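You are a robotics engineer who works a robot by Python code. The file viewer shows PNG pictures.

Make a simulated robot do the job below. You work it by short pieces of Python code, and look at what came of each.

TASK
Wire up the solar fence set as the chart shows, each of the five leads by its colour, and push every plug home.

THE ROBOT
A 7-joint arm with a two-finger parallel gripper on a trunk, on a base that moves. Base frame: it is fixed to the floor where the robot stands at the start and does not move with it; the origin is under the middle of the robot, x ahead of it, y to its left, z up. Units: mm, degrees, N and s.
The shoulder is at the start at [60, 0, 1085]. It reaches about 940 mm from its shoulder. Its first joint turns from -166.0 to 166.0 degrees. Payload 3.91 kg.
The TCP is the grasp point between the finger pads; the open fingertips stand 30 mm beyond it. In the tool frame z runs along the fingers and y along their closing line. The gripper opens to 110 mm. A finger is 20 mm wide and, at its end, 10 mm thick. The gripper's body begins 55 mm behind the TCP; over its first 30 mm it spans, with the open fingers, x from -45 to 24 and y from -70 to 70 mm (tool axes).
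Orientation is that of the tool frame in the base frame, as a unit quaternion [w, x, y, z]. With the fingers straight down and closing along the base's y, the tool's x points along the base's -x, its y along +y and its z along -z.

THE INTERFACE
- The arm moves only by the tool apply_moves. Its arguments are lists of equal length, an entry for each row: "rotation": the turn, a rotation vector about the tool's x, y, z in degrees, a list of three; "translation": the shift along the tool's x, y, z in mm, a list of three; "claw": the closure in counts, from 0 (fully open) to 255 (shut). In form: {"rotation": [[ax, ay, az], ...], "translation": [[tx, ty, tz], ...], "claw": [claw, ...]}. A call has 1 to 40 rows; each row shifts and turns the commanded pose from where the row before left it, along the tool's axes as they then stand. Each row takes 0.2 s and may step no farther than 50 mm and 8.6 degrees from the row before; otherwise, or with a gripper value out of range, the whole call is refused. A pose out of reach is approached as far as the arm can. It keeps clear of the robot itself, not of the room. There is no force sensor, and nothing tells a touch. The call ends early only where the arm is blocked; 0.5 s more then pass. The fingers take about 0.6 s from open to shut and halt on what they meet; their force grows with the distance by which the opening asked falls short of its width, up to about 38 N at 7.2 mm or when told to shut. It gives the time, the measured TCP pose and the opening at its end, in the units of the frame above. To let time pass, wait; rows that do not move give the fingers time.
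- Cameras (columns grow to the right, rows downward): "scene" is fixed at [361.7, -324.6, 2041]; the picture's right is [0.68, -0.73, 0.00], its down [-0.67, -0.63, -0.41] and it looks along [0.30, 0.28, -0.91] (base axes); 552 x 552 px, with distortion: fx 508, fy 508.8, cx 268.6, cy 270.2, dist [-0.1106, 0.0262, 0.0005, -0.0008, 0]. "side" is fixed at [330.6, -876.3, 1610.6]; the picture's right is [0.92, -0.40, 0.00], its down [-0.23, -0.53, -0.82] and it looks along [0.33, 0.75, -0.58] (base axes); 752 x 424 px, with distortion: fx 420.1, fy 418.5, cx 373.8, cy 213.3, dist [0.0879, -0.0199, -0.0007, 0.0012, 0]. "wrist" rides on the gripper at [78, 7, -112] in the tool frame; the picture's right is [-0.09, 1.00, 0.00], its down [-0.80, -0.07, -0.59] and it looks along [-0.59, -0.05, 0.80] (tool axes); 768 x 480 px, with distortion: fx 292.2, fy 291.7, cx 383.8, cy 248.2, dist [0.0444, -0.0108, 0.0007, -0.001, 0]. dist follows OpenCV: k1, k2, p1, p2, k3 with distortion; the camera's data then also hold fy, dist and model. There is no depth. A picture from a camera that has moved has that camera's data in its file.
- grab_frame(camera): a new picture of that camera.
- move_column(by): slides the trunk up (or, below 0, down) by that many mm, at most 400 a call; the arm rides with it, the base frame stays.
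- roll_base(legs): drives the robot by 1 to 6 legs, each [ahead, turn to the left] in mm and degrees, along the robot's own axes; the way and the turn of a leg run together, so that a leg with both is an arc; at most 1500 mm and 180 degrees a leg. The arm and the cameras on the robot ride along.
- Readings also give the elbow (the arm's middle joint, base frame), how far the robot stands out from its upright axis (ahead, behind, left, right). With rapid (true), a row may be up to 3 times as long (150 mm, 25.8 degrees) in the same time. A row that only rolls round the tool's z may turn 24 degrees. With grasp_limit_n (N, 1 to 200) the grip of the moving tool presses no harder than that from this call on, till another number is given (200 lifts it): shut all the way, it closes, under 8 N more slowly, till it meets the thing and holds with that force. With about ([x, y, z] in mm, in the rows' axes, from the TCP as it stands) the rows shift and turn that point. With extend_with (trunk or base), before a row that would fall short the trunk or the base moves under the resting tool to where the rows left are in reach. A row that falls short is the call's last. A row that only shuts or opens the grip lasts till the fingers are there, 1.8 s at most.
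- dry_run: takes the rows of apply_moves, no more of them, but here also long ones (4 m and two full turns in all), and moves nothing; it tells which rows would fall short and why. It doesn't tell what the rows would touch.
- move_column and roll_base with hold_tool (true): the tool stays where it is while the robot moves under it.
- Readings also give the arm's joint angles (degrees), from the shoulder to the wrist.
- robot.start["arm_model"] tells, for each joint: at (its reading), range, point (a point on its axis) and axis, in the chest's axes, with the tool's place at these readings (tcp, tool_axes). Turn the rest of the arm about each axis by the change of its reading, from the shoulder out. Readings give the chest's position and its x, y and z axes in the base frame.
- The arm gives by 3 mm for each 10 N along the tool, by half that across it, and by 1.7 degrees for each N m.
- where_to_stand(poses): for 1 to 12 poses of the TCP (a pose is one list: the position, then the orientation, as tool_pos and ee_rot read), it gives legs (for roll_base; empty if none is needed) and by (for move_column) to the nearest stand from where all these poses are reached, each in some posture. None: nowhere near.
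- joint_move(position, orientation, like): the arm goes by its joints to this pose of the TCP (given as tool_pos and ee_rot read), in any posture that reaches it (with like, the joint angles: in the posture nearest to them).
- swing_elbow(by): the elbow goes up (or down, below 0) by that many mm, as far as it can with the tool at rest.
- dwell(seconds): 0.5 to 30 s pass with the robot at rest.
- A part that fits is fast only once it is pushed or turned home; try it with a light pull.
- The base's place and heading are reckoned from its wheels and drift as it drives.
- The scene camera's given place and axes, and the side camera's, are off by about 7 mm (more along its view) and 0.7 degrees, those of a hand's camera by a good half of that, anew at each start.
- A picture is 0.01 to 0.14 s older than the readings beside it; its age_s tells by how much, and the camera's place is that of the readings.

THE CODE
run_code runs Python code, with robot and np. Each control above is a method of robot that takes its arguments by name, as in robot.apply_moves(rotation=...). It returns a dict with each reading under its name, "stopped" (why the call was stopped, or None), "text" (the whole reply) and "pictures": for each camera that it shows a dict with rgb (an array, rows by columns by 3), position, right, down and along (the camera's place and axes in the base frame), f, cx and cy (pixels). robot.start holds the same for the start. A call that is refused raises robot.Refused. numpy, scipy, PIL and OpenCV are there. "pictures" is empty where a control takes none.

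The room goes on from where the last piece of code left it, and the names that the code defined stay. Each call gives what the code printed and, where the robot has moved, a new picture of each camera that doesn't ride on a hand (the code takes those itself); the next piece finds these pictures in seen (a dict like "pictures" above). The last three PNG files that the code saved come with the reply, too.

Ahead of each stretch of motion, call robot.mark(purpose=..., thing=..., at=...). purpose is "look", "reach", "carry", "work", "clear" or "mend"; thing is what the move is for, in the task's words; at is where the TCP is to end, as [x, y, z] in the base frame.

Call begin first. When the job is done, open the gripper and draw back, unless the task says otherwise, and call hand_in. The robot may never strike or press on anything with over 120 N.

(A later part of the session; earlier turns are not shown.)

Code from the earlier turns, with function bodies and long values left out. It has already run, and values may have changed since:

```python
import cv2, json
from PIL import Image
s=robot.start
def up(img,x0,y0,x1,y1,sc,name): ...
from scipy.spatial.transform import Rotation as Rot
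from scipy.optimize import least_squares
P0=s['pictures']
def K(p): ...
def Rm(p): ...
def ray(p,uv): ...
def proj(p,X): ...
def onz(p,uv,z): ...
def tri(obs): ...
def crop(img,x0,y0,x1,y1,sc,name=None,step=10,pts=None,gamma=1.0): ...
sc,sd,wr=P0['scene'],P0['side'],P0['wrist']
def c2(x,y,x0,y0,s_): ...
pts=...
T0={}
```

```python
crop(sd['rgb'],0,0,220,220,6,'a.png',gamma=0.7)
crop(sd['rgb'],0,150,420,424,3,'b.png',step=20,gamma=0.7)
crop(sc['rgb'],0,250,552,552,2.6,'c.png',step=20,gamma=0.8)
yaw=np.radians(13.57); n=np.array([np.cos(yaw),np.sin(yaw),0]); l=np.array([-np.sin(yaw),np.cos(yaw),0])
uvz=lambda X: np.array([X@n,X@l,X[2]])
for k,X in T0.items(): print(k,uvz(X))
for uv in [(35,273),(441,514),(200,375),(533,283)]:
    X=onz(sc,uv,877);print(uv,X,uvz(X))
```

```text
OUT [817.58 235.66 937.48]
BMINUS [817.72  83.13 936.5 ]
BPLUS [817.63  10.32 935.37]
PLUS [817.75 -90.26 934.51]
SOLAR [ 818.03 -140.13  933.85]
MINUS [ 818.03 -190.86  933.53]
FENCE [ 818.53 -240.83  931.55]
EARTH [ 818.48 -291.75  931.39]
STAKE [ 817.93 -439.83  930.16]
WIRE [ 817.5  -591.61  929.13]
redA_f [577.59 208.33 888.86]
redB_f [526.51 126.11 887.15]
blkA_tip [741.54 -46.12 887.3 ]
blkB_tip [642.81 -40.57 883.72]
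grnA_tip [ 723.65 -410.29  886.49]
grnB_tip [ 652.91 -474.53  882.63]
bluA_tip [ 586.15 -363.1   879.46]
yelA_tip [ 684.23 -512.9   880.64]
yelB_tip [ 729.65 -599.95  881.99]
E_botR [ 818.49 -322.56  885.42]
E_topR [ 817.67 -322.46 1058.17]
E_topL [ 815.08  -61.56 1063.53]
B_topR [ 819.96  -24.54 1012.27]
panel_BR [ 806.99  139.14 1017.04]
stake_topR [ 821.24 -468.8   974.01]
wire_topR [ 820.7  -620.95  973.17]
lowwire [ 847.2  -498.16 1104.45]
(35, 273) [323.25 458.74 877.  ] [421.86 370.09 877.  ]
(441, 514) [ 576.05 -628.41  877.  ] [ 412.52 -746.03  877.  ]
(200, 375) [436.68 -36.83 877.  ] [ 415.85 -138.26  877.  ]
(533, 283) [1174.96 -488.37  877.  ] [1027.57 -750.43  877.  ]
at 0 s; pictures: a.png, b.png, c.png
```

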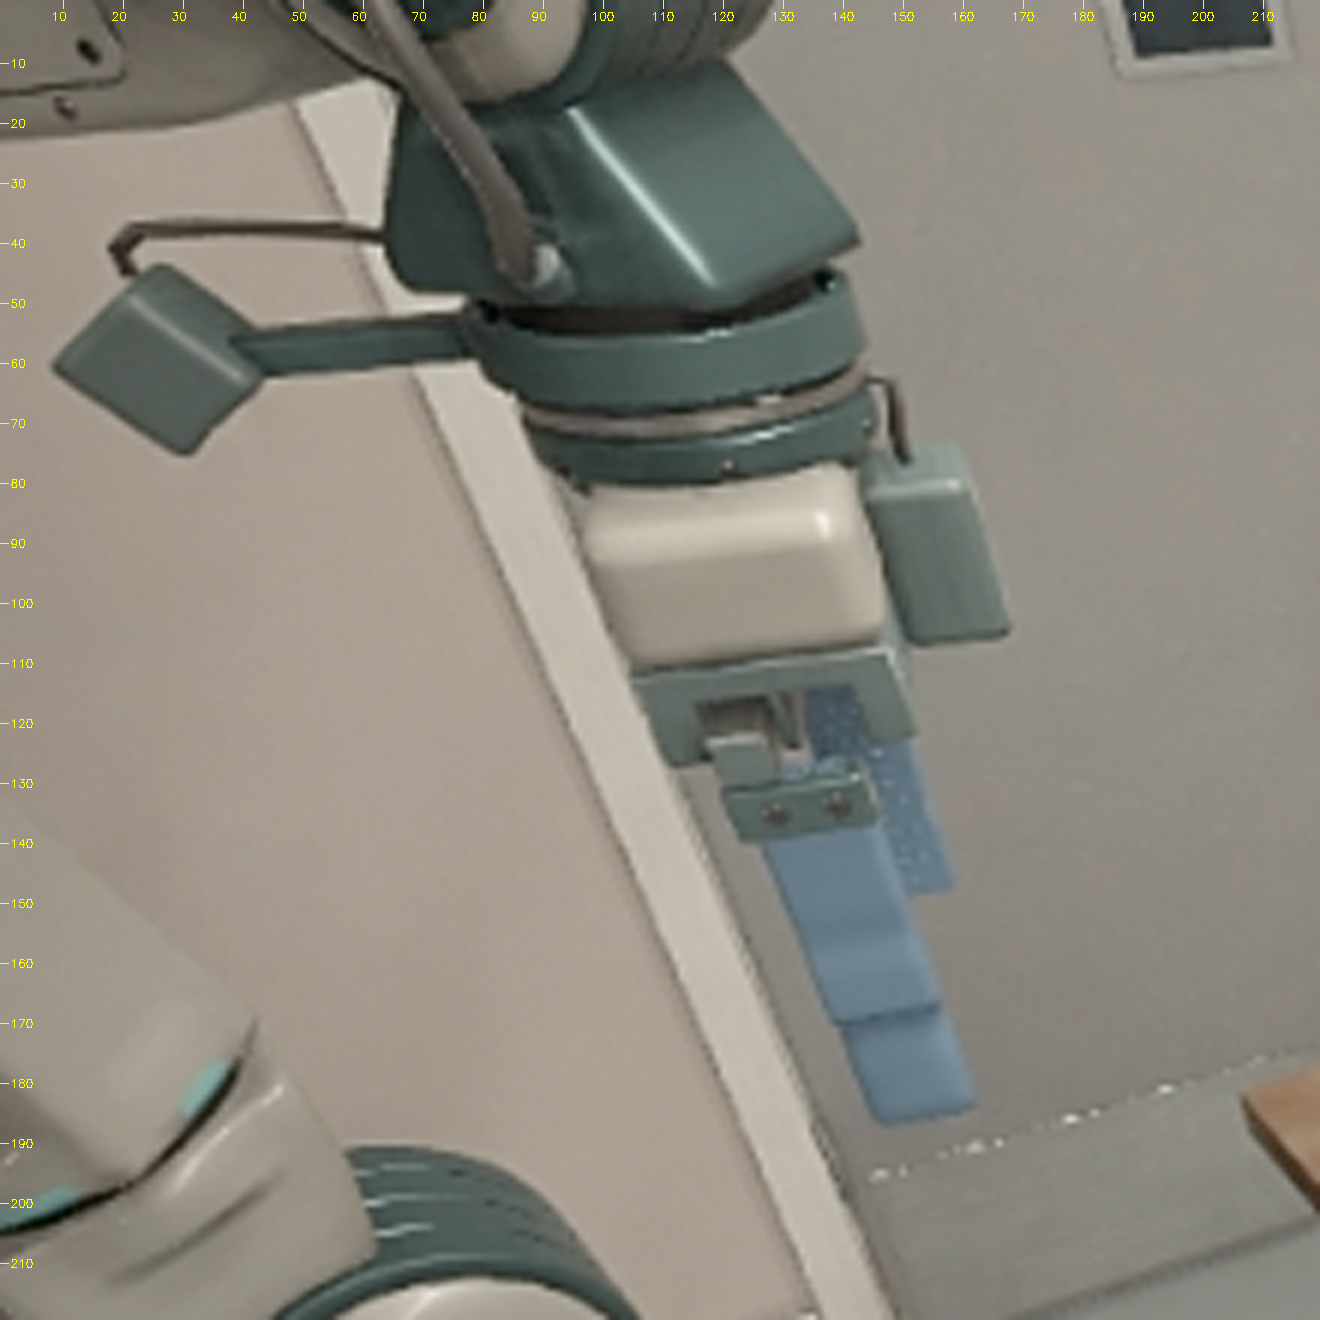

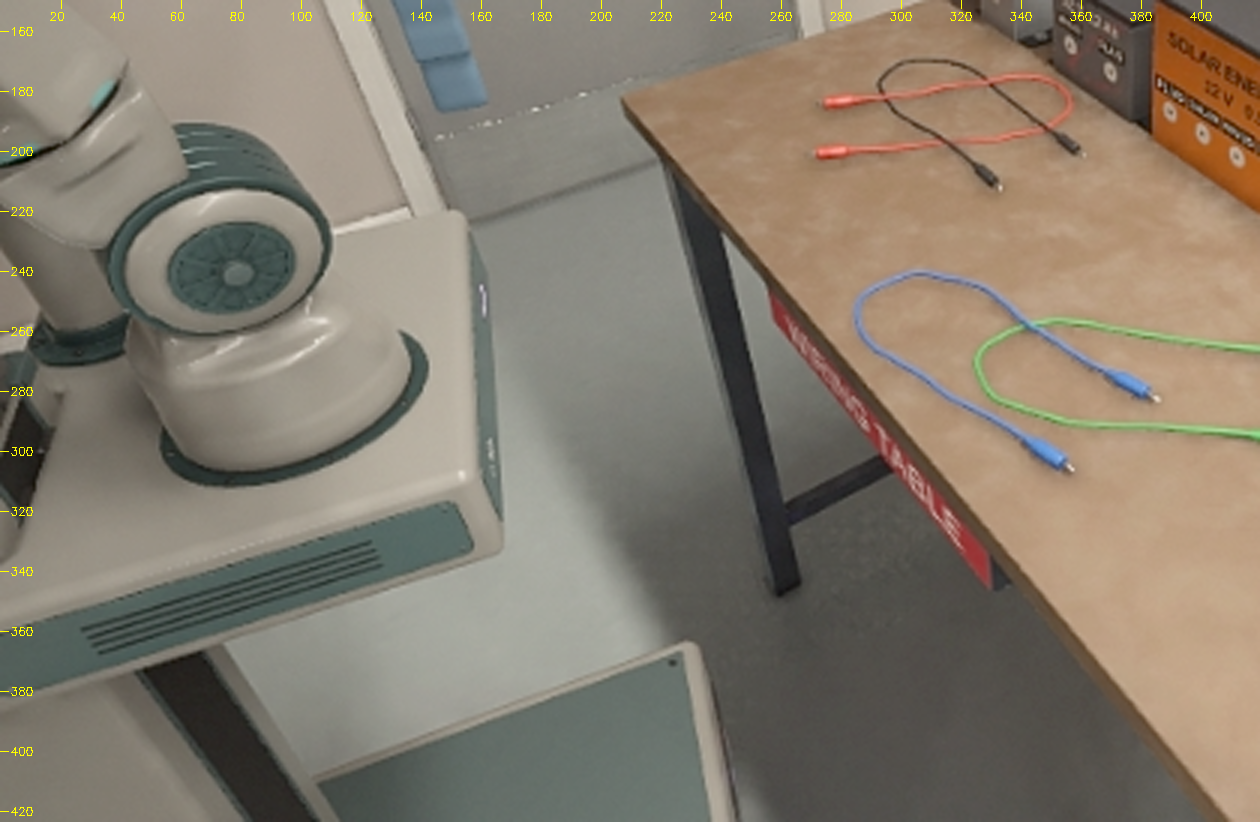

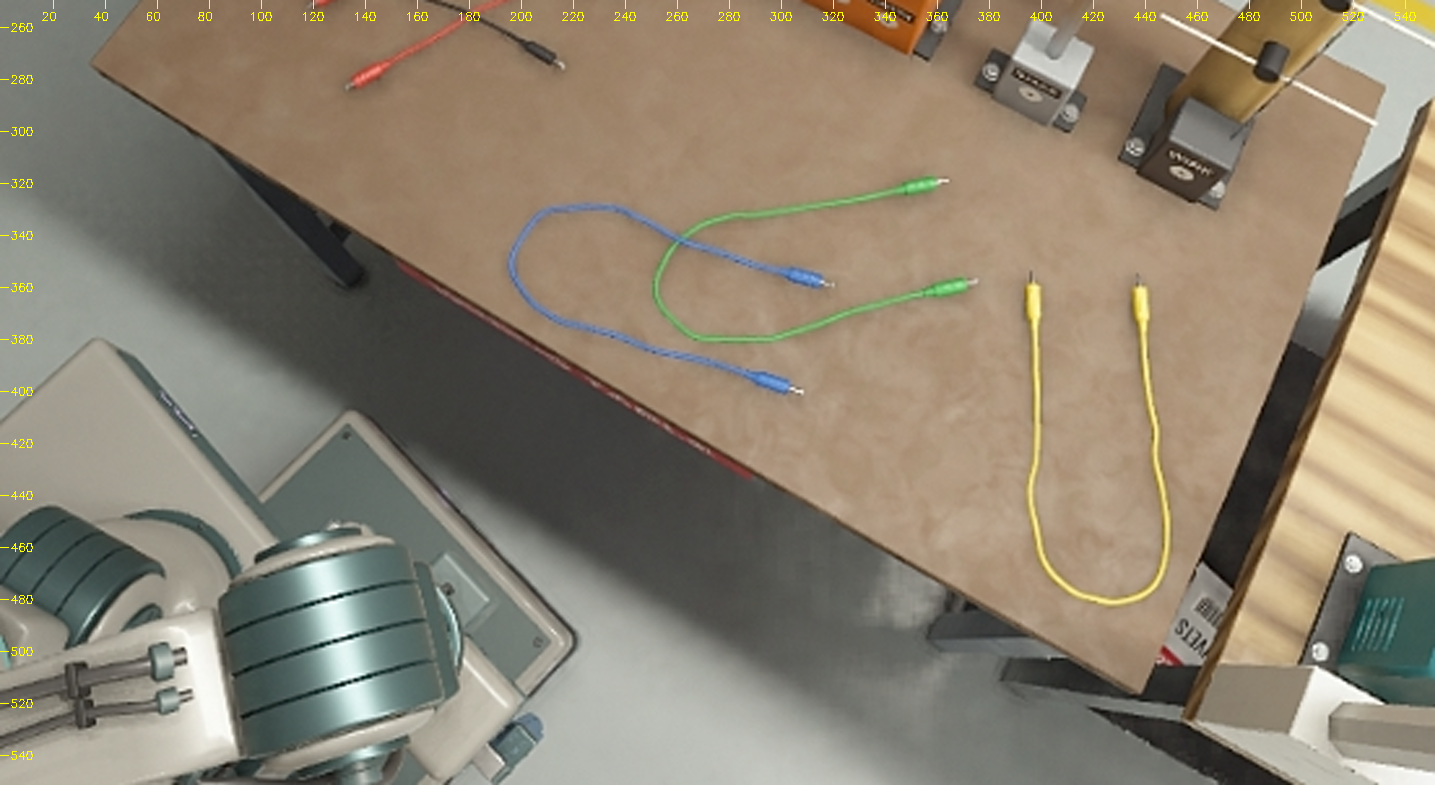

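```python
def Rq(q): return Rot.from_quat([q[1],q[2],q[3],q[0]]).as_matrix()
def qR(R):
    q=Rot.from_matrix(R).as_quat(); return [float(q[3]),float(q[0]),float(q[1]),float(q[2])]
tp=np.array(s['tool_pos']);R0=Rq(s['ee_rot'])
def ony(p,uv,y):
    d=ray(p,uv);o=p['position'];return o+d*(y-o[1])/d[1]
for nm,uv,yt in [('tip+',(880,1125),-65),('tip-',(975,1103),-65),('blk bot',(1010,632),-20),('blk top',(963,480),-20),('cam low',(185,455),-10),('cam out',(52,365),-10),('cam top',(160,265),-10),('wrist corner',(860,240),0),('wrist corner2',(720,303),-45),('cable',(110,243),7),('body',(675,768),-50),('body',(915,733),-50)]:
    X=ony(sd,c2(*uv,0,0,6),tp[1]+yt); print(nm,R0.T@(X-tp))
print('plat FL',tri([(sc,c2(97,340,0,250,2.6)),(sd,c2(460,213,0,150,3))]))
print('base FL',tri([(sc,c2(350,410,0,250,2.6)),(sd,c2(692,643,0,150,3))]))
print('plat FR',onz(sd,c2(465,475,0,150,3),925), onz(sd,c2(498,550,0,150,3),860))
print('table FL',tri([(sc,c2(91,63,0,250,2.6)),(sd,c2(622,97,0,150,3))]))
am=s['arm_model']
AX=np.array(am['axis'],float);AX/=np.linalg.norm(AX,axis=1)[:,None];PT=np.array(am['point'],float);Q0=np.array(am['at']);LIM=np.array(am['range'])
TA=np.array(am['tool_axes']).T
def fk(q,full=False):
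    R=np.eye(3);t=np.zeros(3);ps=[];axs=[]
    for i in range(7):
        ps.append(R@PT[i]+t);axs.append(R@AX[i])
        Ri=Rot.from_rotvec(AX[i]*np.radians(q[i]-Q0[i])).as_matrix()
        t=t+R@(PT[i]-Ri@PT[i]);R=R@Ri
    if full: return R@np.array(am['tcp'])+t,R@TA,np.array(ps),np.array(axs)
    return R@np.array(am['tcp'])+t,R@TA
print(fk(np.zeros(7),True))
print([m for m in dir(robot) if not m.startswith('_')])
```

```text
tip+ [ 15.33 -65.    26.13]
tip- [ -4.23 -65.    24.97]
blk bot [-37.94 -20.   -65.67]
blk top [-38.07 -20.   -99.44]
cam low [  93.    -10.   -114.86]
cam out [ 105.82  -10.   -132.77]
cam top [  82.78  -10.   -148.95]
wrist corner [ -32.15   -0.   -143.83]
wrist corner2 [  -7.68  -45.   -143.94]
cable [  92.71    7.   -149.7 ]
body [ 29.03 -50.   -56.08]
body [-15.67 -50.   -56.94]
plat FL (array([165.39, 206.  , 930.84]), [array([-1.5,  1.4]), array([ 1.9, -0.3])])
base FL (array([237.14, 198.17, 268.25]), [array([-0.5,  0.5]), array([ 0.7, -0.2])])
plat FR [ 158.44 -122.62  925.  ] [ 162.47 -138.15  860.  ]
table FL (array([315.79, 458.38, 876.75]), [array([-1.7,  1.4]), array([ 1.7, -0.3])])
(array([ 60.22,   0.04, 935.08]), array([[ 1., -0.,  0.],
       [ 0.,  1.,  0.],
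       [-0., -0.,  1.]]), array([[  60.  ,    0.  , -159.9 ],
       [  60.  ,    0.  ,    0.1 ],
       [  60.02,    0.01,  114.06],
       [  97.86,   -0.01,  380.06],
       [  60.1 ,    0.02,  492.05],
       [  60.15,   -0.01,  730.08],
       [  60.13,   -0.02,  800.08]]), array([[ 0.,  0., -1.],
       [-0.,  1.,  0.],
       [ 0.,  0.,  1.],
       [-0.,  1., -0.],
       [ 0., -0.,  1.],
       [-0.,  1., -0.],
       [ 0.,  0.,  1.]]))
['Refused', 'start']
at 0 s; pictures: none, as the robot has not moved
```

```python
TH=35.
def Rtool(psi,th=None):
    th=np.radians(TH if th is None else th);psi=np.radians(psi)
    d=np.array([np.cos(psi),np.sin(psi),0]);y=np.array([-np.sin(psi),np.cos(psi),0]);z=np.sin(th)*d-np.cos(th)*np.array([0,0,1.])
    return np.c_[np.cross(y,z),y,z]
def dvec(psi): return np.array([np.cos(np.radians(psi)),np.sin(np.radians(psi)),0])
plugs={'redA':((80,774),(160,730),110,140,7),'redB':((180,993),(265,950),110,140,7),'blkA':((878,724),(808,686),110,140,7),'blkB':((722,931),(647,893),110,140,7),
'grnA':((900,101),(835,113),180,300,5),'grnB':((958,296),(895,309),180,300,5),'bluA':((680,291),(618,276),180,300,5),'bluB':((618,495),(555,476),180,300,5),'yelA':((1086,297),(1089,360),180,300,5),'yelB':((1291,302),(1296,365),180,300,5)}
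PL={}
for k,(a,b,x0,y0,s_) in plugs.items():
    A=onz(sc,c2(*a,x0,y0,s_),883);B=onz(sc,c2(*b,x0,y0,s_),883);d=A-B
    PL[k]=(A,np.degrees(np.arctan2(d[1],d[0])));print(k,A,uvz(A),round(PL[k][1]),round(np.linalg.norm(d),1))
names=['OUT','BMINUS','BPLUS','PLUS','SOLAR','MINUS','FENCE','EARTH','STAKE','WIRE']
poses=[list(T0[k]-28*n+[0,0,25])+qR(Rtool(13.6)) for k in ['OUT','PLUS','STAKE','WIRE']]+[list(PL[k][0]-28*dvec(PL[k][1])+[0,0,25])+qR(Rtool(PL[k][1])) for k in ['redA','redB','blkA','bluB','grnB','yelB']]
print(robot.where_to_stand(poses=[[float(x) for x in p] for p in poses])['text'])
def ik(p,R,q0,qn=None,w=0.02):
    qn=q0 if qn is None else qn
    def f(q):
        pp,RR=fk(q);return np.r_[pp-p,Rot.from_matrix(RR@R.T).as_rotvec()*300,w*(q-qn)]
    r=least_squares(f,np.clip(q0,LIM[:,0]+.1,LIM[:,1]-.1),bounds=(LIM[:,0],LIM[:,1]));return r.x,np.linalg.norm(r.fun[:6])
cen=105*n-178*l; Rb=Rot.from_euler('z',13.6,degrees=True).as_matrix();print(cen)
for p in poses:
    pc=Rb.T@(np.array(p[:3])-cen-[0,0,1085]);Rc=Rb.T@Rq(p[3:])
    q,e=ik(pc,Rc,np.array([0,30,0,80,0,40,0.]));print(q.round(),round(e,2),np.linalg.norm(pc-205*Rc[:,2]-[60,0,0]).round())
```

```text
redA [517.97 341.15 883.  ] [583.56 210.09 883.  ] 166 33.0
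redB [486.67 247.94 883.  ] [531.26 126.83 883.  ] 163 33.4
blkA [732.42 141.79 883.  ] [745.24 -34.02 883.  ] -78 30.5
blkB [635.85 124.24 883.  ] [647.25 -28.42 883.  ] -75 31.3
grnA [ 790.78 -221.06  883.  ] [ 716.84 -400.43  883.  ] -36 32.3
grnB [ 735.36 -301.67  883.  ] [ 644.05 -465.79  883.  ] -36 30.6
bluA [ 648.62 -204.78  883.  ] [ 582.47 -351.25  883.  ] -61 29.6
bluB [ 558.72 -246.49  883.  ] [ 485.29 -370.7   883.  ] -64 29.6
yelA [ 776.  -346.4  883. ] [ 673.06 -518.8   883.  ] 41 29.8
yelB [ 840.27 -419.91  883.  ] [ 718.29 -605.34  883.  ] 41 29.9
legs: [[0.0, -11.3], [382.4, 0.0], [0.0, 11.3]]
by: -300.0
[ 143.83 -148.39    0.  ]
[-51.  57. -22.  65.  -8.  33.  48.] 0.01 656.0
[-18.  37. -11. 102.   3.   6.   9.] 0.01 516.0
[ 44.  46.  25.  89.  -1.  16. -30.] 0.01 572.0
[ 51.  57.  23.  65.   7.  33. -48.] 0.01 655.0
[  -6.   65.   46.   72.  -10.   70. -111.] 0.01 635.0
[  10.   60.   53.   96.  -15.   59. -107.] 0.01 543.0
[-44.  64. -36.  67.  -0.  70. 114.] 0.01 651.0
[-39.  39. -55. 145.  39.  -3.  33.] 0.02 293.0
[  5.  36. -24. 122.  16.  -7.  12.] 0.01 423.0
[ 66.  63.  32.  67.   8.  47. -84.] 0.01 651.0
at 0 s; pictures: scene, side
```

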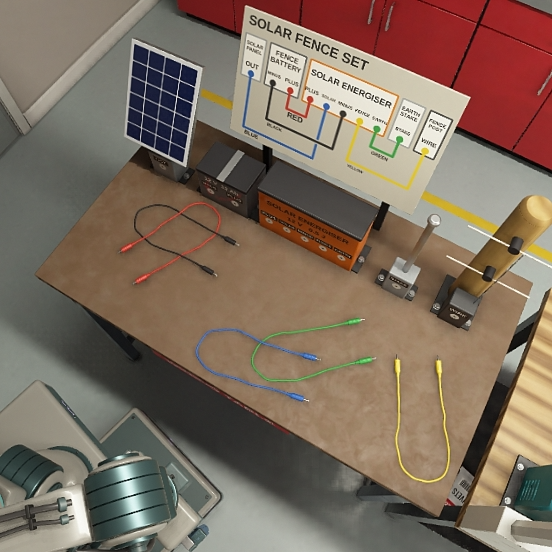

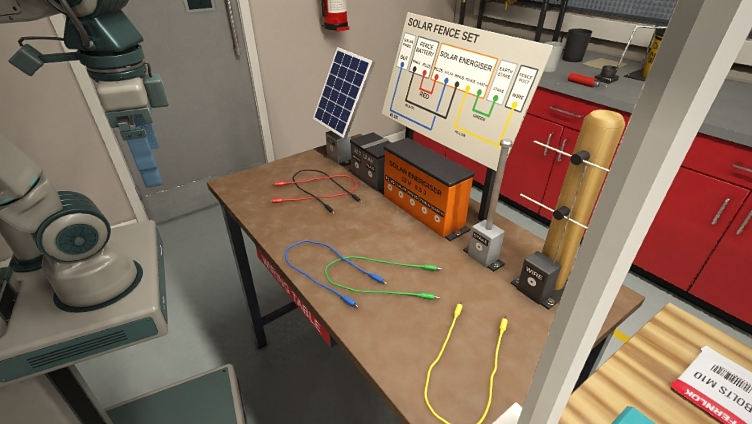

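```python
TH=30.
poses=[list(T0[k]-28*n+[0,0,25])+qR(Rtool(13.6)) for k in ['OUT','PLUS','MINUS','STAKE','WIRE']]+[list(PL[k][0]-28*dvec(PL[k][1])+[0,0,25])+qR(Rtool(PL[k][1])) for k in ['redA','redB','blkA','blkB','bluA','bluB','grnB','yelB']]
for hz in (1085,985,935):
  print(hz)
  for p in poses:
    pc=Rb.T@(np.array(p[:3])-cen-[0,0,hz]);Rc=Rb.T@Rq(p[3:])
    q,e=ik(pc,Rc,np.array([0,30,0,80,0,40,0.]));print(q.round(),round(e,2),np.linalg.norm(pc-205*Rc[:,2]-[60,0,0]).round())
# base path clearance
for h in np.arange(-50,15,8):
    c=cen+Rot.from_euler('z',h,degrees=True).as_matrix()@np.array([165,206,0]);print(h,(415-c@n).round(),end='; ')
```

```text
1085
[-46.  57. -16.  61.  -8.  40.  45.] 0.01 668.0
[-16.  38.  -8.  99.   0.  14.  10.] 0.01 532.0
[  2.  37.   1. 101.  -0.  13.  -2.] 0.01 525.0
[ 38.  46.  18.  86.   3.  23. -31.] 0.01 586.0
[ 46.  58.  17.  61.   8.  39. -45.] 0.01 668.0
[  -7.   63.   44.   75.  -13.   67. -109.] 0.01 627.0
[   8.   57.   52.   98.  -18.   56. -105.] 0.01 535.0
[-43.  62. -34.  69.   2.  67. 112.] 0.01 644.0
[-58.  53. -41.  94.   6.  55. 111.] 0.01 555.0
[-37.  43. -53. 129.  25.  12.  46.] 0.01 386.0
[-34.  36. -53. 144.  34.   0.  34.] 0.02 299.0
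[  7.  36. -22. 119.  13.  -0.  13.] 0.01 437.0
[ 62.  61.  27.  66.   7.  49. -81.] 0.01 654.0
985
[-44.  51. -12.  54. -11.  51.  43.] 0.01 684.0
[-14.  29.  -6.  95.  -4.  27.  13.] 0.01 551.0
[ 2. 28.  1. 96.  1. 26. -2.] 0.0 544.0
[ 34.  37.  12.  81.  10.  35. -33.] 0.01 603.0
[ 44.  52.  12.  55.  11.  50. -44.] 0.01 682.0
[  -7.   54.   46.   72.   -8.   76. -108.] 0.01 635.0
[  10.   47.   55.   96.  -10.   66. -106.] 0.01 544.0
[-42.  53. -33.  67.  -3.  76. 111.] 0.01 652.0
[-55.  41. -36.  92.  -5.  65. 115.] 0.01 564.0
[-48.  33. -68. 126.   9.  25.  55.] 0.02 398.0
[ -5.   6. -18. 141. -55.  31. 112.] 0.04 315.0
[  0.  25. -31. 117.   4.  14.  20.] 0.01 448.0
[ 59.  53.  23.  63.  13.  58. -80.] 0.01 662.0
935
[-43.  50. -10.  48. -12.  58.  42.] 0.01 697.0
[-12.  26.  -4.  91.  -5.  34.  13.] 0.0 567.0
[ 2. 25.  1. 92.  1. 33. -2.] 0.0 560.0
[ 32.  35.   9.  77.  12.  42. -33.] 0.01 617.0
[ 43.  50.  10.  50.  12.  57. -42.] 0.01 694.0
[  -8.   51.   45.   69.   -5.   81. -107.] 0.01 645.0
[  11.   42.   56.   94.   -5.   71. -107.] 0.01 556.0
[-41.  50. -31.  63.  -5.  82. 110.] 0.01 662.0
[-52.  36. -32.  89. -10.  72. 116.] 0.01 575.0
[-15.  12. -24. 123. -37.  39.  94.] 0.03 414.0
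[  8.  -1.  -5. 138. -46.  39. 100.] 0.03 335.0
[  0.  19. -30. 114.  -4.  21.  26.] 0.01 462.0
[ 58.  50.  20.  59.  15.  64. -78.] 0.01 671.0
-50 52.0; -42 47.0; -34 47.0; -26 52.0; -18 62.0; -10 76.0; -2 96.0; 6 119.0; 14 147.0;
at 0 s; pictures: none, as the robot has not moved
```

```python
robot.mark(purpose='reach',thing='black lead',at=[725,170,1000])
r=robot.roll_base(legs=[[0,-45.8],[208,0],[0,59.4]])
print(r['text'])
r=robot.move_column(by=-100)
print(r['text'])
```

```text
time: 6.2
tool_pos: [450.9, -311.1, 1328.6]
ee_rot: [0.001, -0.118, 0.993, 0.0]
grip_width: 110.0
joint angles: [-19.2, -20.5, -47.4, 96.3, -15.1, 97.7, -28.4]
elbow: [123.0, -213.4, 1451.5]
trunk travel left (down, up): [-530.0, 80.0]
robot x, y, heading: [142.3, -147.5, 13.7]
stands out: [315.0, 250.0, 258.0, 303.0]
chest position: [140.6, -145.3, 1085.1]
chest axes: [[0.9725, 0.233, 0.0], [-0.233, 0.9725, -0.0001], [0.0, 0.0001, 1.0]]
time: 7.9
tool_pos: [451.3, -311.2, 1227.9]
ee_rot: [0.001, -0.118, 0.993, 0.0]
grip_width: 110.0
joint angles: [-19.3, -20.5, -47.5, 96.2, -15.1, 97.8, -28.4]
elbow: [121.7, -209.8, 1346.7]
trunk travel left (down, up): [-430.0, 180.0]
robot x, y, heading: [142.3, -147.5, 13.7]
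stands out: [315.0, 250.0, 258.0, 304.0]
chest position: [141.9, -145.7, 986.6]
chest axes: [[0.9725, 0.233, 0.0], [-0.233, 0.9725, 0.0], [0.0, 0.0, 1.0]]
at 8 s; pictures: scene, side
```

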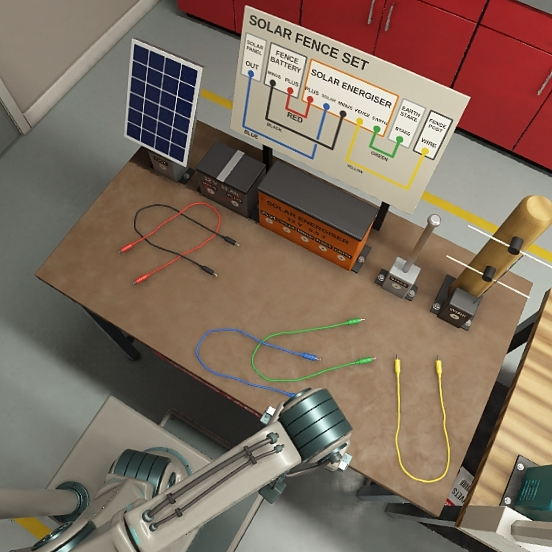

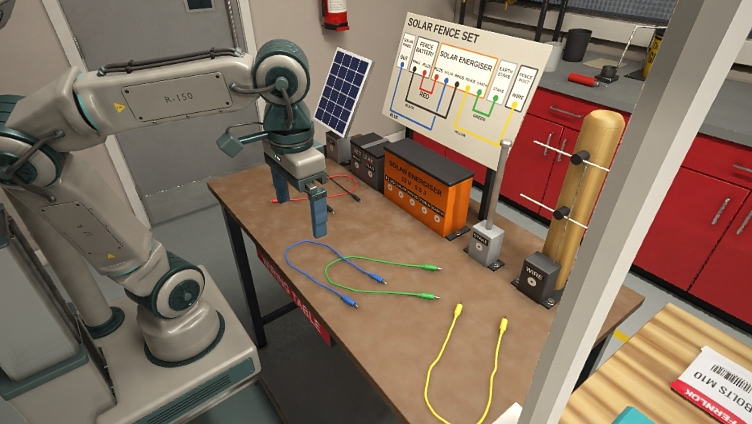

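```python
LAST=r
SH={}
def shot(name,nf=4,cam='wrist'):
    ps=[robot.grab_frame(camera=cam)['pictures'][cam] for _ in range(nf)]
    p=dict(ps[-1]); p['rgb']=np.mean([q['rgb'].astype(float) for q in ps],0).round().astype(np.uint8)
    p['tp']=np.array(LAST['tool_pos']);p['tR']=Rq(LAST['ee_rot']);p['gw']=LAST['grip_width']
    p['spread']=np.ptp([q['position'] for q in ps],axis=0)
    SH[name]=p;return p
p=shot('s1');print({a:b for a,b in p.items() if a!='rgb'})
print(p['tR'].T@(p['position']-p['tp']), R0.T@(wr['position']-tp))
print((Rm(p)@p['tR']).round(4).tolist(),(Rm(wr)@R0).round(4).tolist())
crop(p['rgb'],0,0,768,480,2,'a.png',step=50)
crop(p['rgb'],200,180,320,320,8,'b.png',gamma=0.6)
crop(p['rgb'],470,170,610,310,8,'c.png',gamma=0.6)
```

```text
{'position': array([ 373.7, -322.9, 1340.3]), 'right': array([-0.15,  0.99,  0.  ]), 'down': array([0.8 , 0.12, 0.59]), 'along': array([ 0.59,  0.09, -0.8 ]), 'f': 292.2, 'cx': 383.8, 'cy': 248.2, 'fy': 291.7, 'dist': array([ 0.04, -0.01,  0.  , -0.  ,  0.  ]), 'model': 'radial', 'age_s': 0.042, 'tp': array([ 451.3, -311.2, 1227.9]), 'tR': array([[-0.97, -0.23,  0.  ],
       [-0.23,  0.97,  0.  ],
       [-0.  , -0.  , -1.  ]]), 'gw': 110.0, 'spread': array([0., 0., 0.])}
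[  77.96    6.79 -112.56] [  78.9    6.  -110.9]
[[-0.0904, 0.9959, -0.0005], [-0.8021, -0.0732, -0.5927], [-0.5903, -0.0532, 0.8054]] [[-0.089, 0.996, -0.0002], [-0.8015, -0.0717, -0.5937], [-0.5914, -0.0527, 0.8047]]
at 8 s; pictures: a.png, b.png, c.png
```

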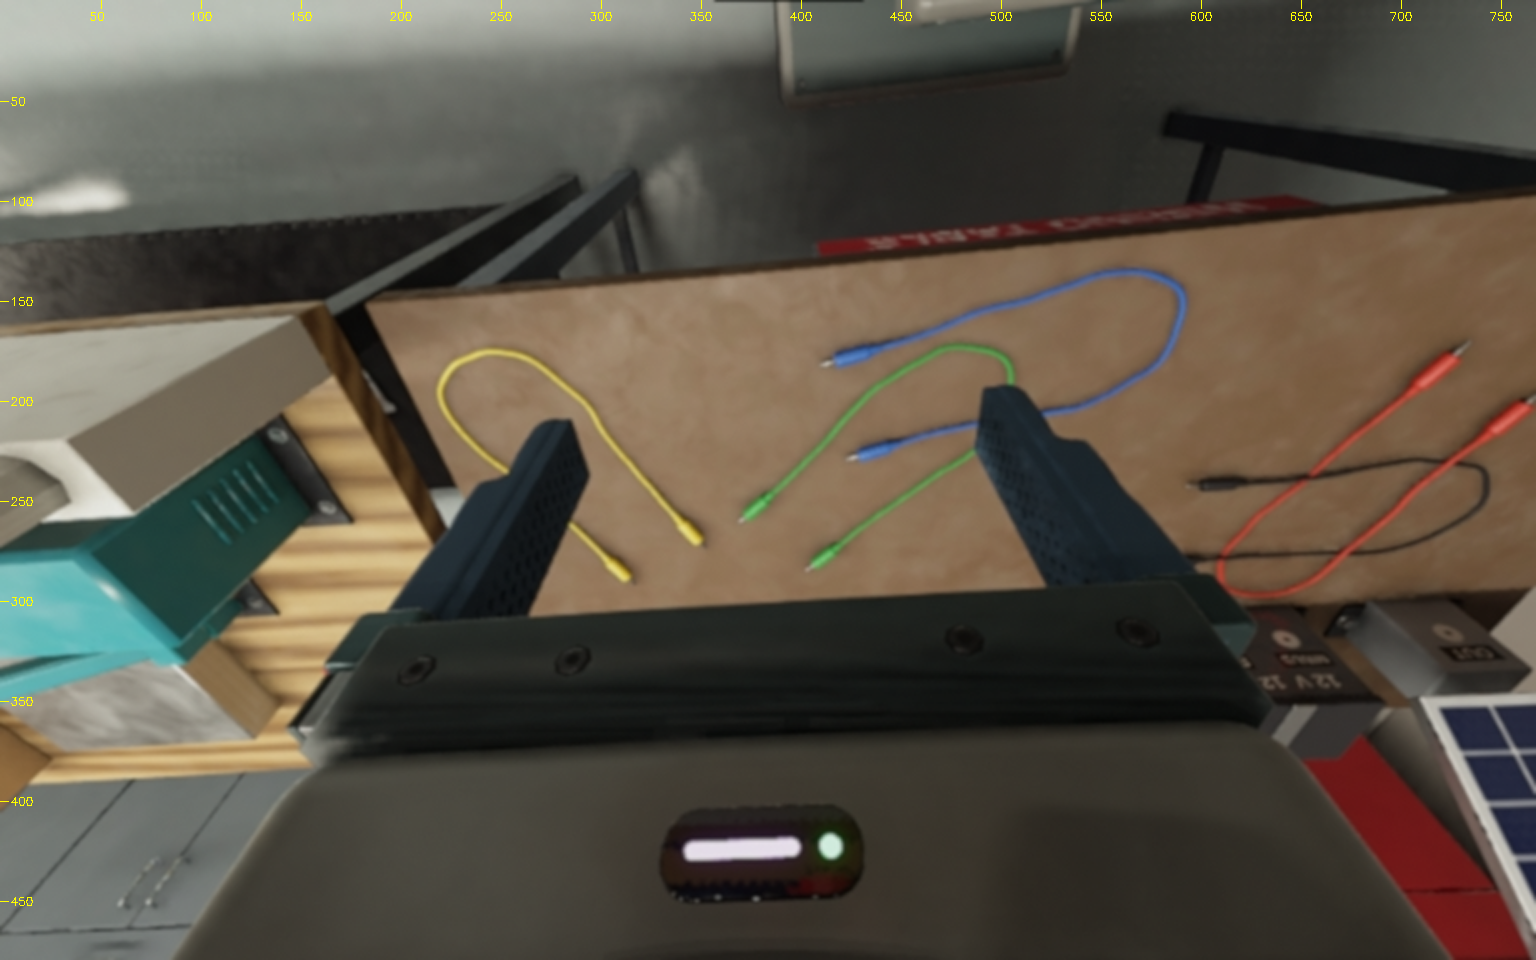

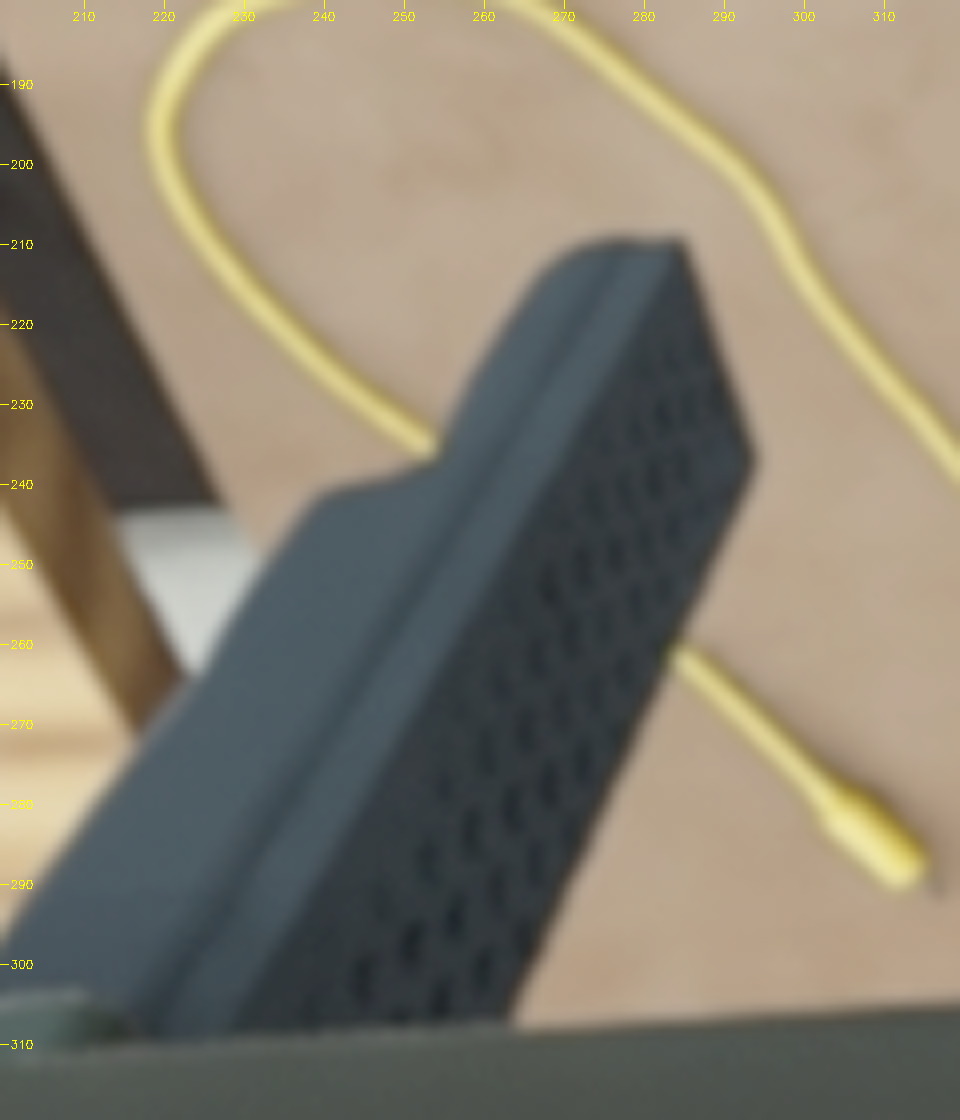

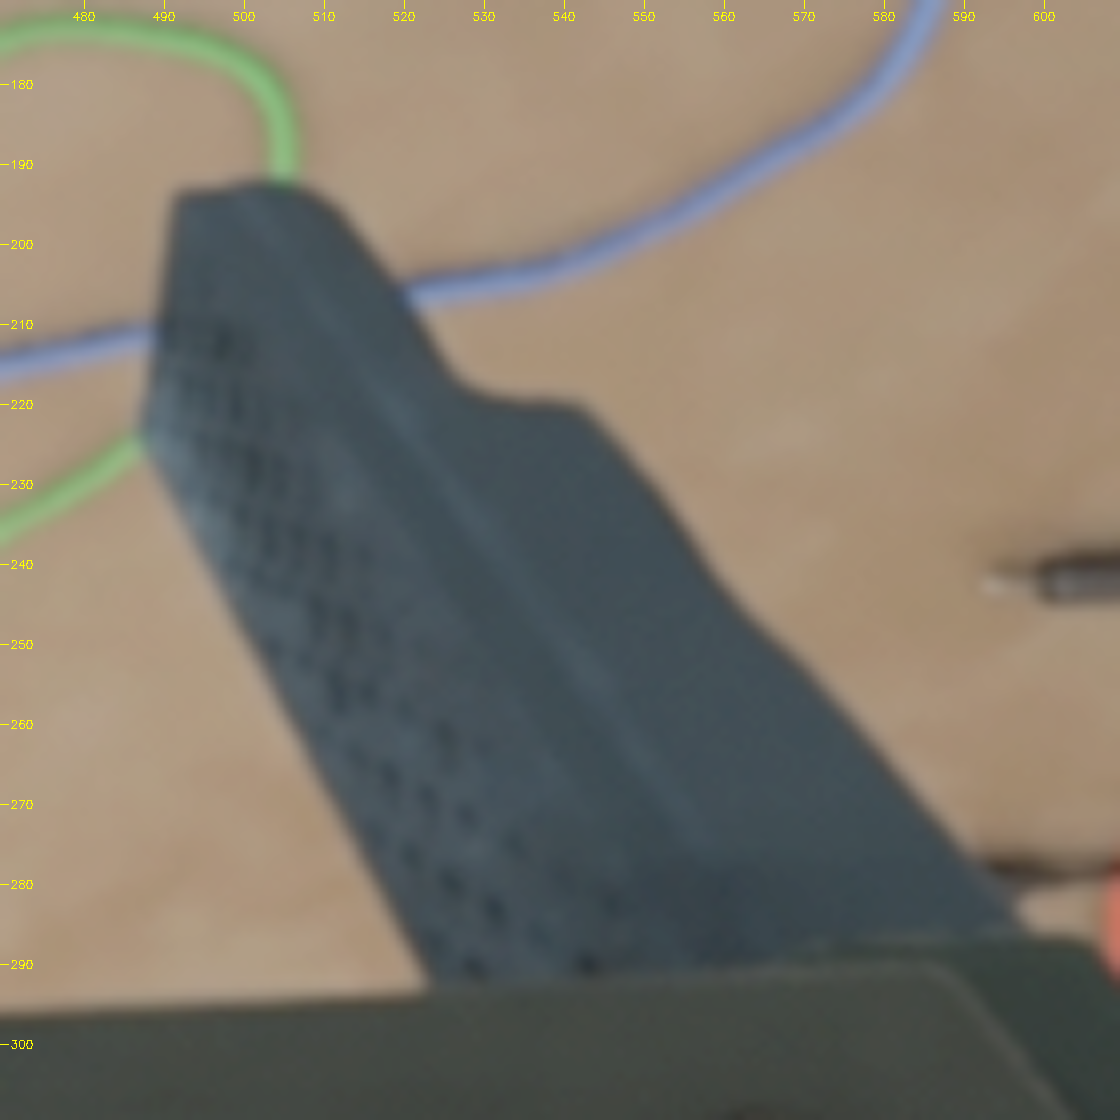

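```python
from scipy.ndimage import map_coordinates, gaussian_filter
CR0=np.array([[-0.0897, 0.996, -0.0003], [-0.8018, -0.0725, -0.5932], [-0.5908, -0.053, 0.805]]);u_,_,vt_=np.linalg.svd(CR0);CR0=u_@vt_
CP0=np.array([78.3,6.6,-111.8])
def camT(x):  # camera in tool frame
    R=CR0@Rot.from_rotvec(np.radians(x[3:6])).as_matrix().T
    return dict(position=CP0+x[:3],right=R[0],down=R[1],along=R[2],f=292.2,fy=291.7,cx=383.8,cy=248.2,dist=np.array([0.0444,-0.0108,0.0007,-0.001,0]))
c=camT(np.zeros(6))
print(proj(c,[[10,-55,30],[-10,-55,30],[10,55,30],[-10,55,30],[24,-50,-55],[24,0,-55],[24,50,-55]]))
def edgepts(img,a,b,N=12,w=4,t0=.15,t1=.85):
    g=img.astype(float);a=np.array(a,float);b=np.array(b,float);d=(b-a)/np.linalg.norm(b-a);nn=np.array([-d[1],d[0]])
    out=[];ss=np.arange(-w,w+.01,.1)
    for t in np.linspace(t0,t1,N):
        c=a+(b-a)*t
        pr=np.mean([[map_coordinates(g[...,ch],[c[1]+ss*nn[1]+e*d[1],c[0]+ss*nn[0]+e*d[0]],order=1) for ch in range(3)] for e in(-1,0,1)],0)
        A=pr[:,:8].mean(1);B=pr[:,-8:].mean(1);dd=B-A
        f=((pr-A[:,None])*dd[:,None]).sum(0)/(dd@dd)
        s0=w-f.mean()*2*w
        out.append(c+s0*nn)
    return np.array(out)
im=SH['s1']['rgb']
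E=[ # tool-frame line (two points), image points
([[10,-55,30],[-10,-55,30]],edgepts(im,(284.6,209.2),(293.8,236.7),8,t0=.2,t1=.8)),
([[-10,-55,30],[-10,-55,0]],np.r_[edgepts(im,(293.8,236.7),(263,307.5),4,t0=.08,t1=.22),edgepts(im,(293.8,236.7),(263,307.5),8,t0=.48,t1=.88)]),
([[10,55,30],[-10,55,30]],edgepts(im,(491,193),(486.8,223.7),4,t0=.15,t1=.4)),
([[-10,55,30],[-10,55,0]],edgepts(im,(486.8,223.7),(523,292.5),12,t0=.15,t1=.88)),
]
Ebody=edgepts(im,(270,307),(515,293),20,t0=.02,t1=.98)
def lineres(c,L,pts):
    L=np.array(L,float);nn=np.cross(L[0]-c['position'],L[1]-c['position']);nn/=np.linalg.norm(nn)
    return ray(c,pts)@nn*292
def fres(x,hw=10,zt=30):
    c=camT(x);r=[]
    for L,pp in E:
        L=np.array(L,float);L[:,0]*=hw/10;L[:,2]*=zt/30;r.append(lineres(c,L,pp))
    r.append((proj(c,[[hw,-55,zt],[hw,55,zt]])-[[284.7,209.1],[490.9,192.9]]).ravel()*1.5)
    return np.concatenate(r)
rr=least_squares(lambda x:np.r_[fres(x)/.3,x[:3]/3,x[3:]/.3,lineres(camT(x),[[24,-50,x0_],[24,50,x0_]],Ebody)*0] ,np.zeros(6)) if (x0_:=-55) else None
print(rr.x,fres(rr.x));print(lineres(camT(rr.x),[[24,-50,-55],[24,50,-55]],Ebody))
rr2=least_squares(lambda x:np.r_[fres(x[:6],x[6])/.3,x[:3]/3,x[3:6]/.3] ,np.r_[np.zeros(6),10])
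print(rr2.x,fres(rr2.x[:6],rr2.x[6]));print(lineres(camT(rr2.x),[[24,-50,-55],[24,50,-55]],Ebody))
```

```text
[[280.71 201.9 ]
 [291.18 232.91]
 [488.82 184.75]
 [484.3  218.12]
 [193.88 299.57]
 [377.37 286.76]
 [572.59 274.56]]
[ 2.06 -0.52  0.29  0.35  0.68 -0.04] [-0.33 -0.29 -0.23 -0.21 -0.22 -0.31 -0.38 -0.4   0.51  0.64  0.56  0.45  0.22  0.17  0.26  0.12 -0.05  0.13 -0.09 -0.25  0.11  0.06  0.11  0.15
 -0.86 -0.55 -0.62 -0.14 -0.23 -0.12 -0.15 -0.02  0.    0.03  0.1   0.23  0.18 -0.99  0.64 -0.75]
[4.19 4.21 4.1  4.14 4.18 4.32 4.32 4.41 4.48 4.66 4.52 4.41 4.43 4.47 4.55 4.49 4.51 4.45 4.46 4.57]
[ 4.24 -0.31  1.32  0.38 -0.28  0.03  9.43] [-0.22 -0.16 -0.08 -0.05 -0.04 -0.11 -0.15 -0.15 -0.07  0.1   0.06 -0.01 -0.03 -0.03  0.11  0.02 -0.11  0.13 -0.05 -0.17 -0.08 -0.13 -0.1  -0.07
 -0.39 -0.13 -0.25  0.17  0.03  0.09  0.    0.08  0.05  0.03  0.05  0.13  0.57 -0.1   0.25 -0.06]
[1.07 1.05 0.9  0.91 0.91 1.02 1.01 1.08 1.14 1.32 1.17 1.07 1.11 1.16 1.26 1.24 1.28 1.26 1.31 1.46]
at 8 s; pictures: none, as the robot has not moved
```

```python
for nm,a,b in [('panel TL',(97,116),(263,141)),('panel TR',(308,202),(367,180)),('panel BL',(72,409),(189,355)),('panel BR',(258,501),(279,411)),('chart BL',(391,385),(397,341)),('chart BR',(930,644),(742,513)),('wire low L',(1040,768),(812,584)),('wire hi L',(1105,678),(853,425)),('knob lo',(1163,826),(927,644)),('knob hi',(1240,745),(978,479)),('stake top',(1005,660),(770,428))]:
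    X,e=tri([(sc,c2(*a,100,0,3)),(sd,c2(*b,250,0,3))]);print(nm,uvz(X),e)
p1=seen['side'];p2=seen['scene']
W=np.array(LAST['tool_pos'])+[0,0,205]
pp=[W+d for d in [(0,0,0),(0,0,50),(0,0,-50),(50,0,0),(-50,0,0)]]
crop(p1['rgb'],200,20,360,250,5,'a.png',pts=proj(p1,pp))
crop(p2['rgb'],230,370,380,520,7,'b.png',pts=proj(p2,[W+d for d in [(0,0,0),(0,50,0),(0,-50,0),(50,0,0),(-50,0,0)]]))
```

```text
panel TL [ 919.59  321.43 1244.11] [array([-1.5,  1.1]), array([ 1.2, -0.4])]
panel TR [ 921.62  133.65 1243.61] [array([-1.3,  0.9]), array([ 1.1, -0.4])]
panel BL [ 805.7   328.18 1020.83] [array([-1.4,  1. ]), array([ 1.2, -0.3])]
panel BR [ 804.13  136.58 1021.18] [array([-1.3,  0.9]), array([ 1.2, -0.3])]
chart BL [ 909.02   66.83 1096.92] [array([-0.8,  0.6]), array([ 0.7, -0.2])]
chart BR [ 903.89 -392.04 1096.83] [array([-0.4,  0.2]), array([ 0.4, -0.2])]
wire low L [ 848.11 -498.72 1103.64] [array([ 0.1, -0.1]), array([-0.1,  0. ])]
wire hi L [ 849.19 -498.9  1230.69] [array([ 0.2, -0.1]), array([-0.2,  0.1])]
knob lo [ 851.56 -590.62 1100.26] [array([-0.1,  0.1]), array([ 0.2, -0.1])]
knob hi [ 849.91 -589.68 1227.54] [array([ 0., -0.]), array([-0.,  0.])]
stake top [ 844.47 -440.18 1207.96] [array([ 0.1, -0. ]), array([-0.,  0.])]
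at 8 s; pictures: a.png, b.png
```

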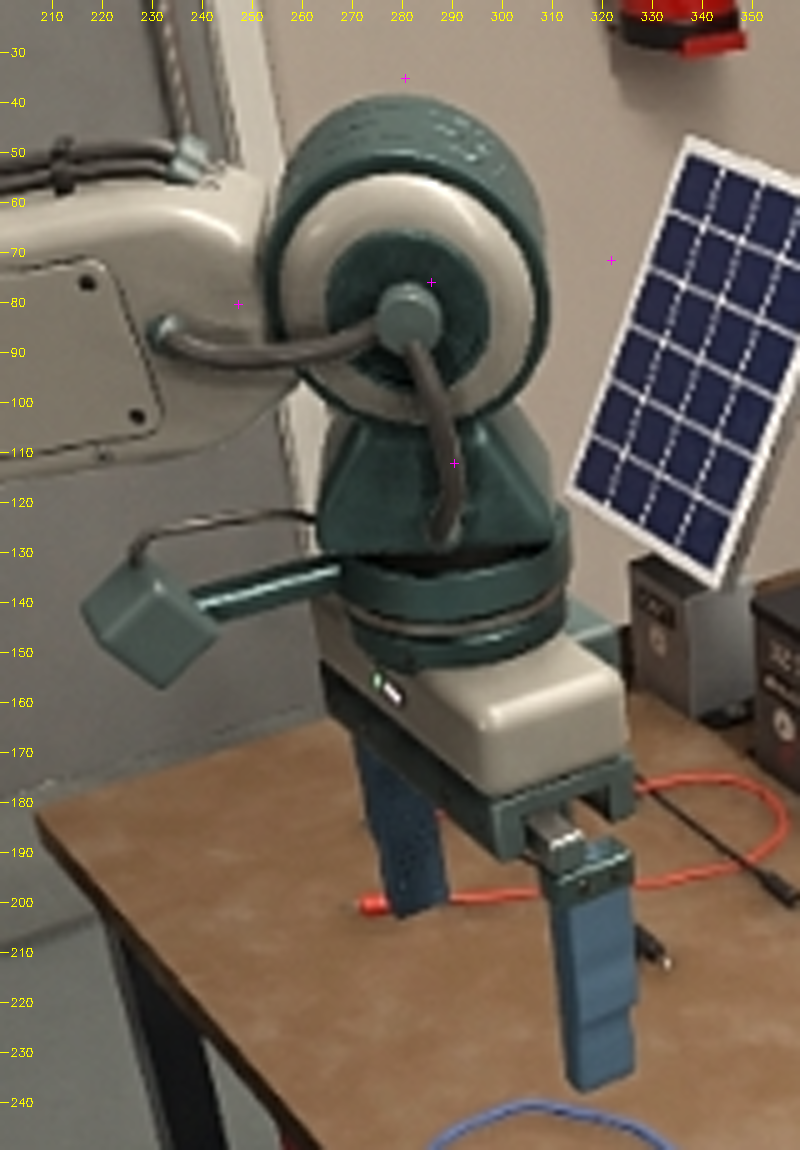

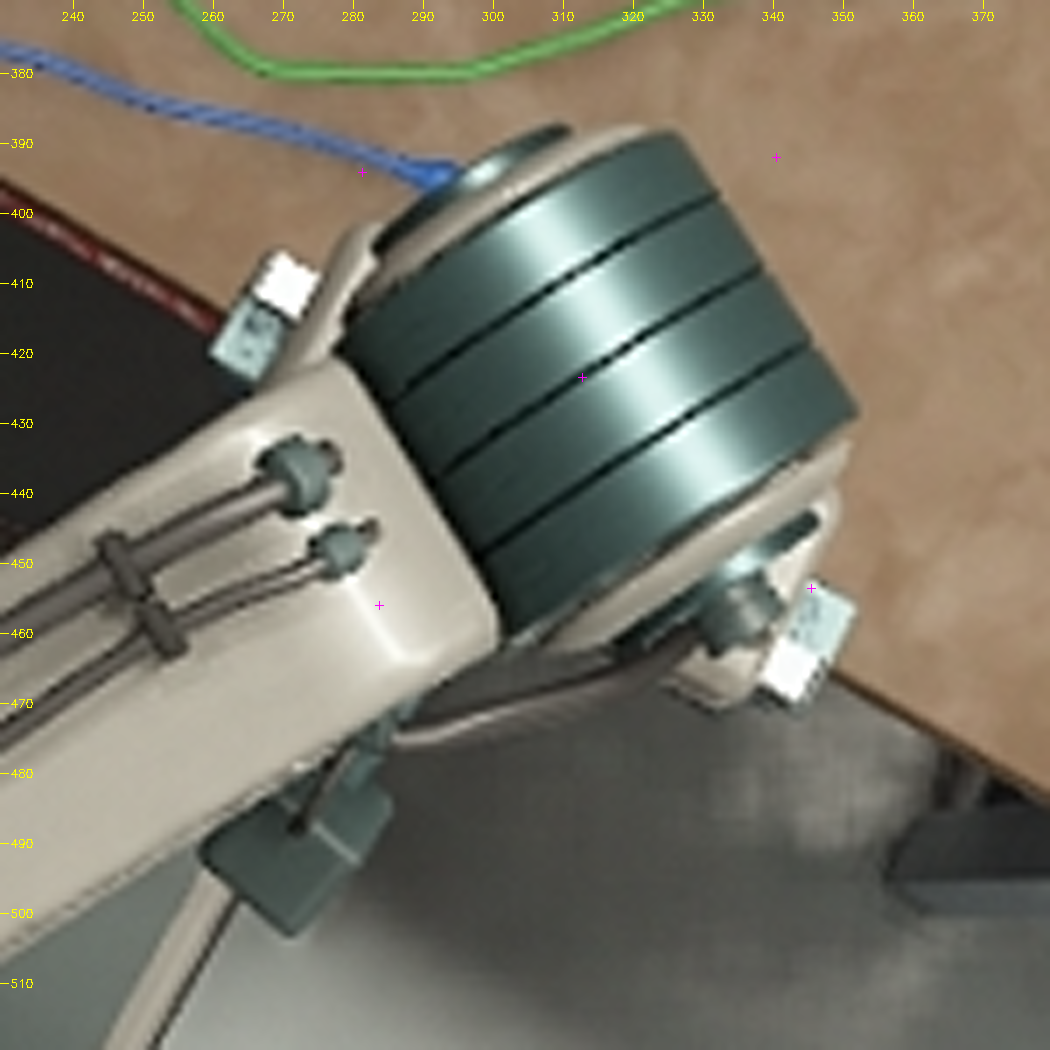

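```python
from scipy.spatial.transform import Slerp
from scipy.interpolate import CubicSpline, PchipInterpolator
UV=lambda u,v,z: u*n+v*l+np.array([0,0,z])
EZ=np.array([0,0,1.])
CMD={'p':np.array([451.2,-311.2,1228.2]),'R':Rtool(13.55,0),'claw':0}
LOG=[]
def cnt(w): return int(round(255*(1-w/110.)))
def eul(R):
    y=R[:,1];psi=np.degrees(np.arctan2(-y[0],y[1]));d=dvec(psi)
    return psi,np.degrees(np.arctan2(R[:,2]@d,-R[2,2])),np.degrees(np.arcsin(y[2]))
def rows_from(poses,claws):
    p,R=CMD['p'],CMD['R'];rot=[];tr=[]
    for pp,RR in poses:
        tr.append([float(x) for x in R.T@(pp-p)]);rot.append([float(x) for x in np.degrees(Rot.from_matrix(R.T@RR).as_rotvec())]);p,R=pp,RR
    return dict(rotation=rot,translation=tr,claw=[int(c) for c in claws])
def send(poses,claws,quiet=False,**kw):
    global LAST
    r=robot.apply_moves(**rows_from(poses,claws),**kw)
    CMD['p'],CMD['R']=np.array(poses[-1][0]),poses[-1][1];CMD['claw']=int(claws[-1]);LAST=r
    e=np.array(r['tool_pos'])-CMD['p'];er=np.degrees(Rot.from_matrix(Rq(r['ee_rot'])@CMD['R'].T).as_rotvec())
    LOG.append((r['time'],CMD['p'].copy(),CMD['R'].copy(),np.array(r['tool_pos']),Rq(r['ee_rot']),r['grip_width']))
    if not quiet: print('t',r['time'],'rows',len(poses),'uvz',uvz(np.array(r['tool_pos'])),'err',uvz(e),'rot err',uvz(er),'gw',r['grip_width'],'stopped',r['stopped'],'q',r['joint angles'],'chest',r['chest position'][2])
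    if r['stopped']: print(r['text'])
    return r
def path(wps,vmax=44,wmax=8.0,acc=14,end=None):
    """wps: list of (p,psi,th); flowing spline from the commanded pose; psi is unwrapped by the caller"""
    ps0,th0,_=eul(CMD['R']);ps0=CMD.get('psi',ps0)
    A=np.array([np.r_[CMD['p'],ps0,th0]]+[np.r_[w[0],w[1],w[2]] for w in wps])
    seg=np.maximum(np.linalg.norm(np.diff(A[:,:3],axis=0),axis=1),np.linalg.norm(np.diff(A[:,3:],axis=0),axis=1)*2.5)
    t=np.r_[0,np.cumsum(np.maximum(seg,1e-3))]
    f=PchipInterpolator(t,A) if len(A)>2 else (lambda x: A[0]+np.outer(x/t[-1],A[1]-A[0]))
    tt=np.linspace(0,t[-1],600);D=f(tt)
    ds=np.maximum(np.linalg.norm(np.diff(D[:,:3],axis=0),axis=1),np.linalg.norm(np.diff(D[:,3:],axis=0),axis=1)*vmax/wmax)
    S=np.r_[0,np.cumsum(ds)];L=S[-1]
    sm=(S[1:]+S[:-1])/2
    v=np.minimum(vmax,np.minimum(np.sqrt(2*acc*sm),np.sqrt(2*(end or acc)*(L-sm))))+1e-6
    T=np.r_[0,np.cumsum(ds/v)];N=max(1,int(np.ceil(T[-1])))
    x=np.interp(np.linspace(0,T[-1],N+1)[1:],T,tt);x[-1]=t[-1]
    Q=f(x)
    return [(q[:3],Rtool(q[3],q[4])) for q in Q],A[-1,3]
def go(wps,w=None,dry=False,cl_from=0,**kw):
    poses,psi=path(wps,**kw)
    c0=CMD['claw'];c1=c0 if w is None else cnt(w)
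    cl=[c0 if i<cl_from else c1 for i in range(len(poses))]
    if dry: print(len(poses),robot.dry_run(**rows_from(poses,cl))['text']);return poses
    r=send(poses,cl);CMD['psi']=psi;return r
wp=[(UV(680,-125,1085),0,30)]
go(wp,w=34,dry=True)
robot.mark(purpose='reach',thing='black lead',at=[float(x) for x in wp[0][0]])
r=go(wp,w=34)
p=shot('s2');print(p['tR'].T@(p['position']-p['tp']),CMD['R'].T@(p['position']-CMD['p']))
crop(p['rgb'],0,0,768,480,2,'a.png',step=50)
```

```text
14 every row is in reach
t 11.3 rows 14 uvz [ 679.15 -125.76 1086.1 ] err [-0.85 -0.76  1.1 ] rot err [ 0.02 -0.02 -0.11] gw 34.1 stopped None q [-27.6, 7.4, -19.2, 104.7, -13.4, 41.2, 30.7] chest 986.6
[  78.03    7.89 -111.25] [  78.05    7.16 -112.5 ]
at 11 s; pictures: scene, side, a.png
```

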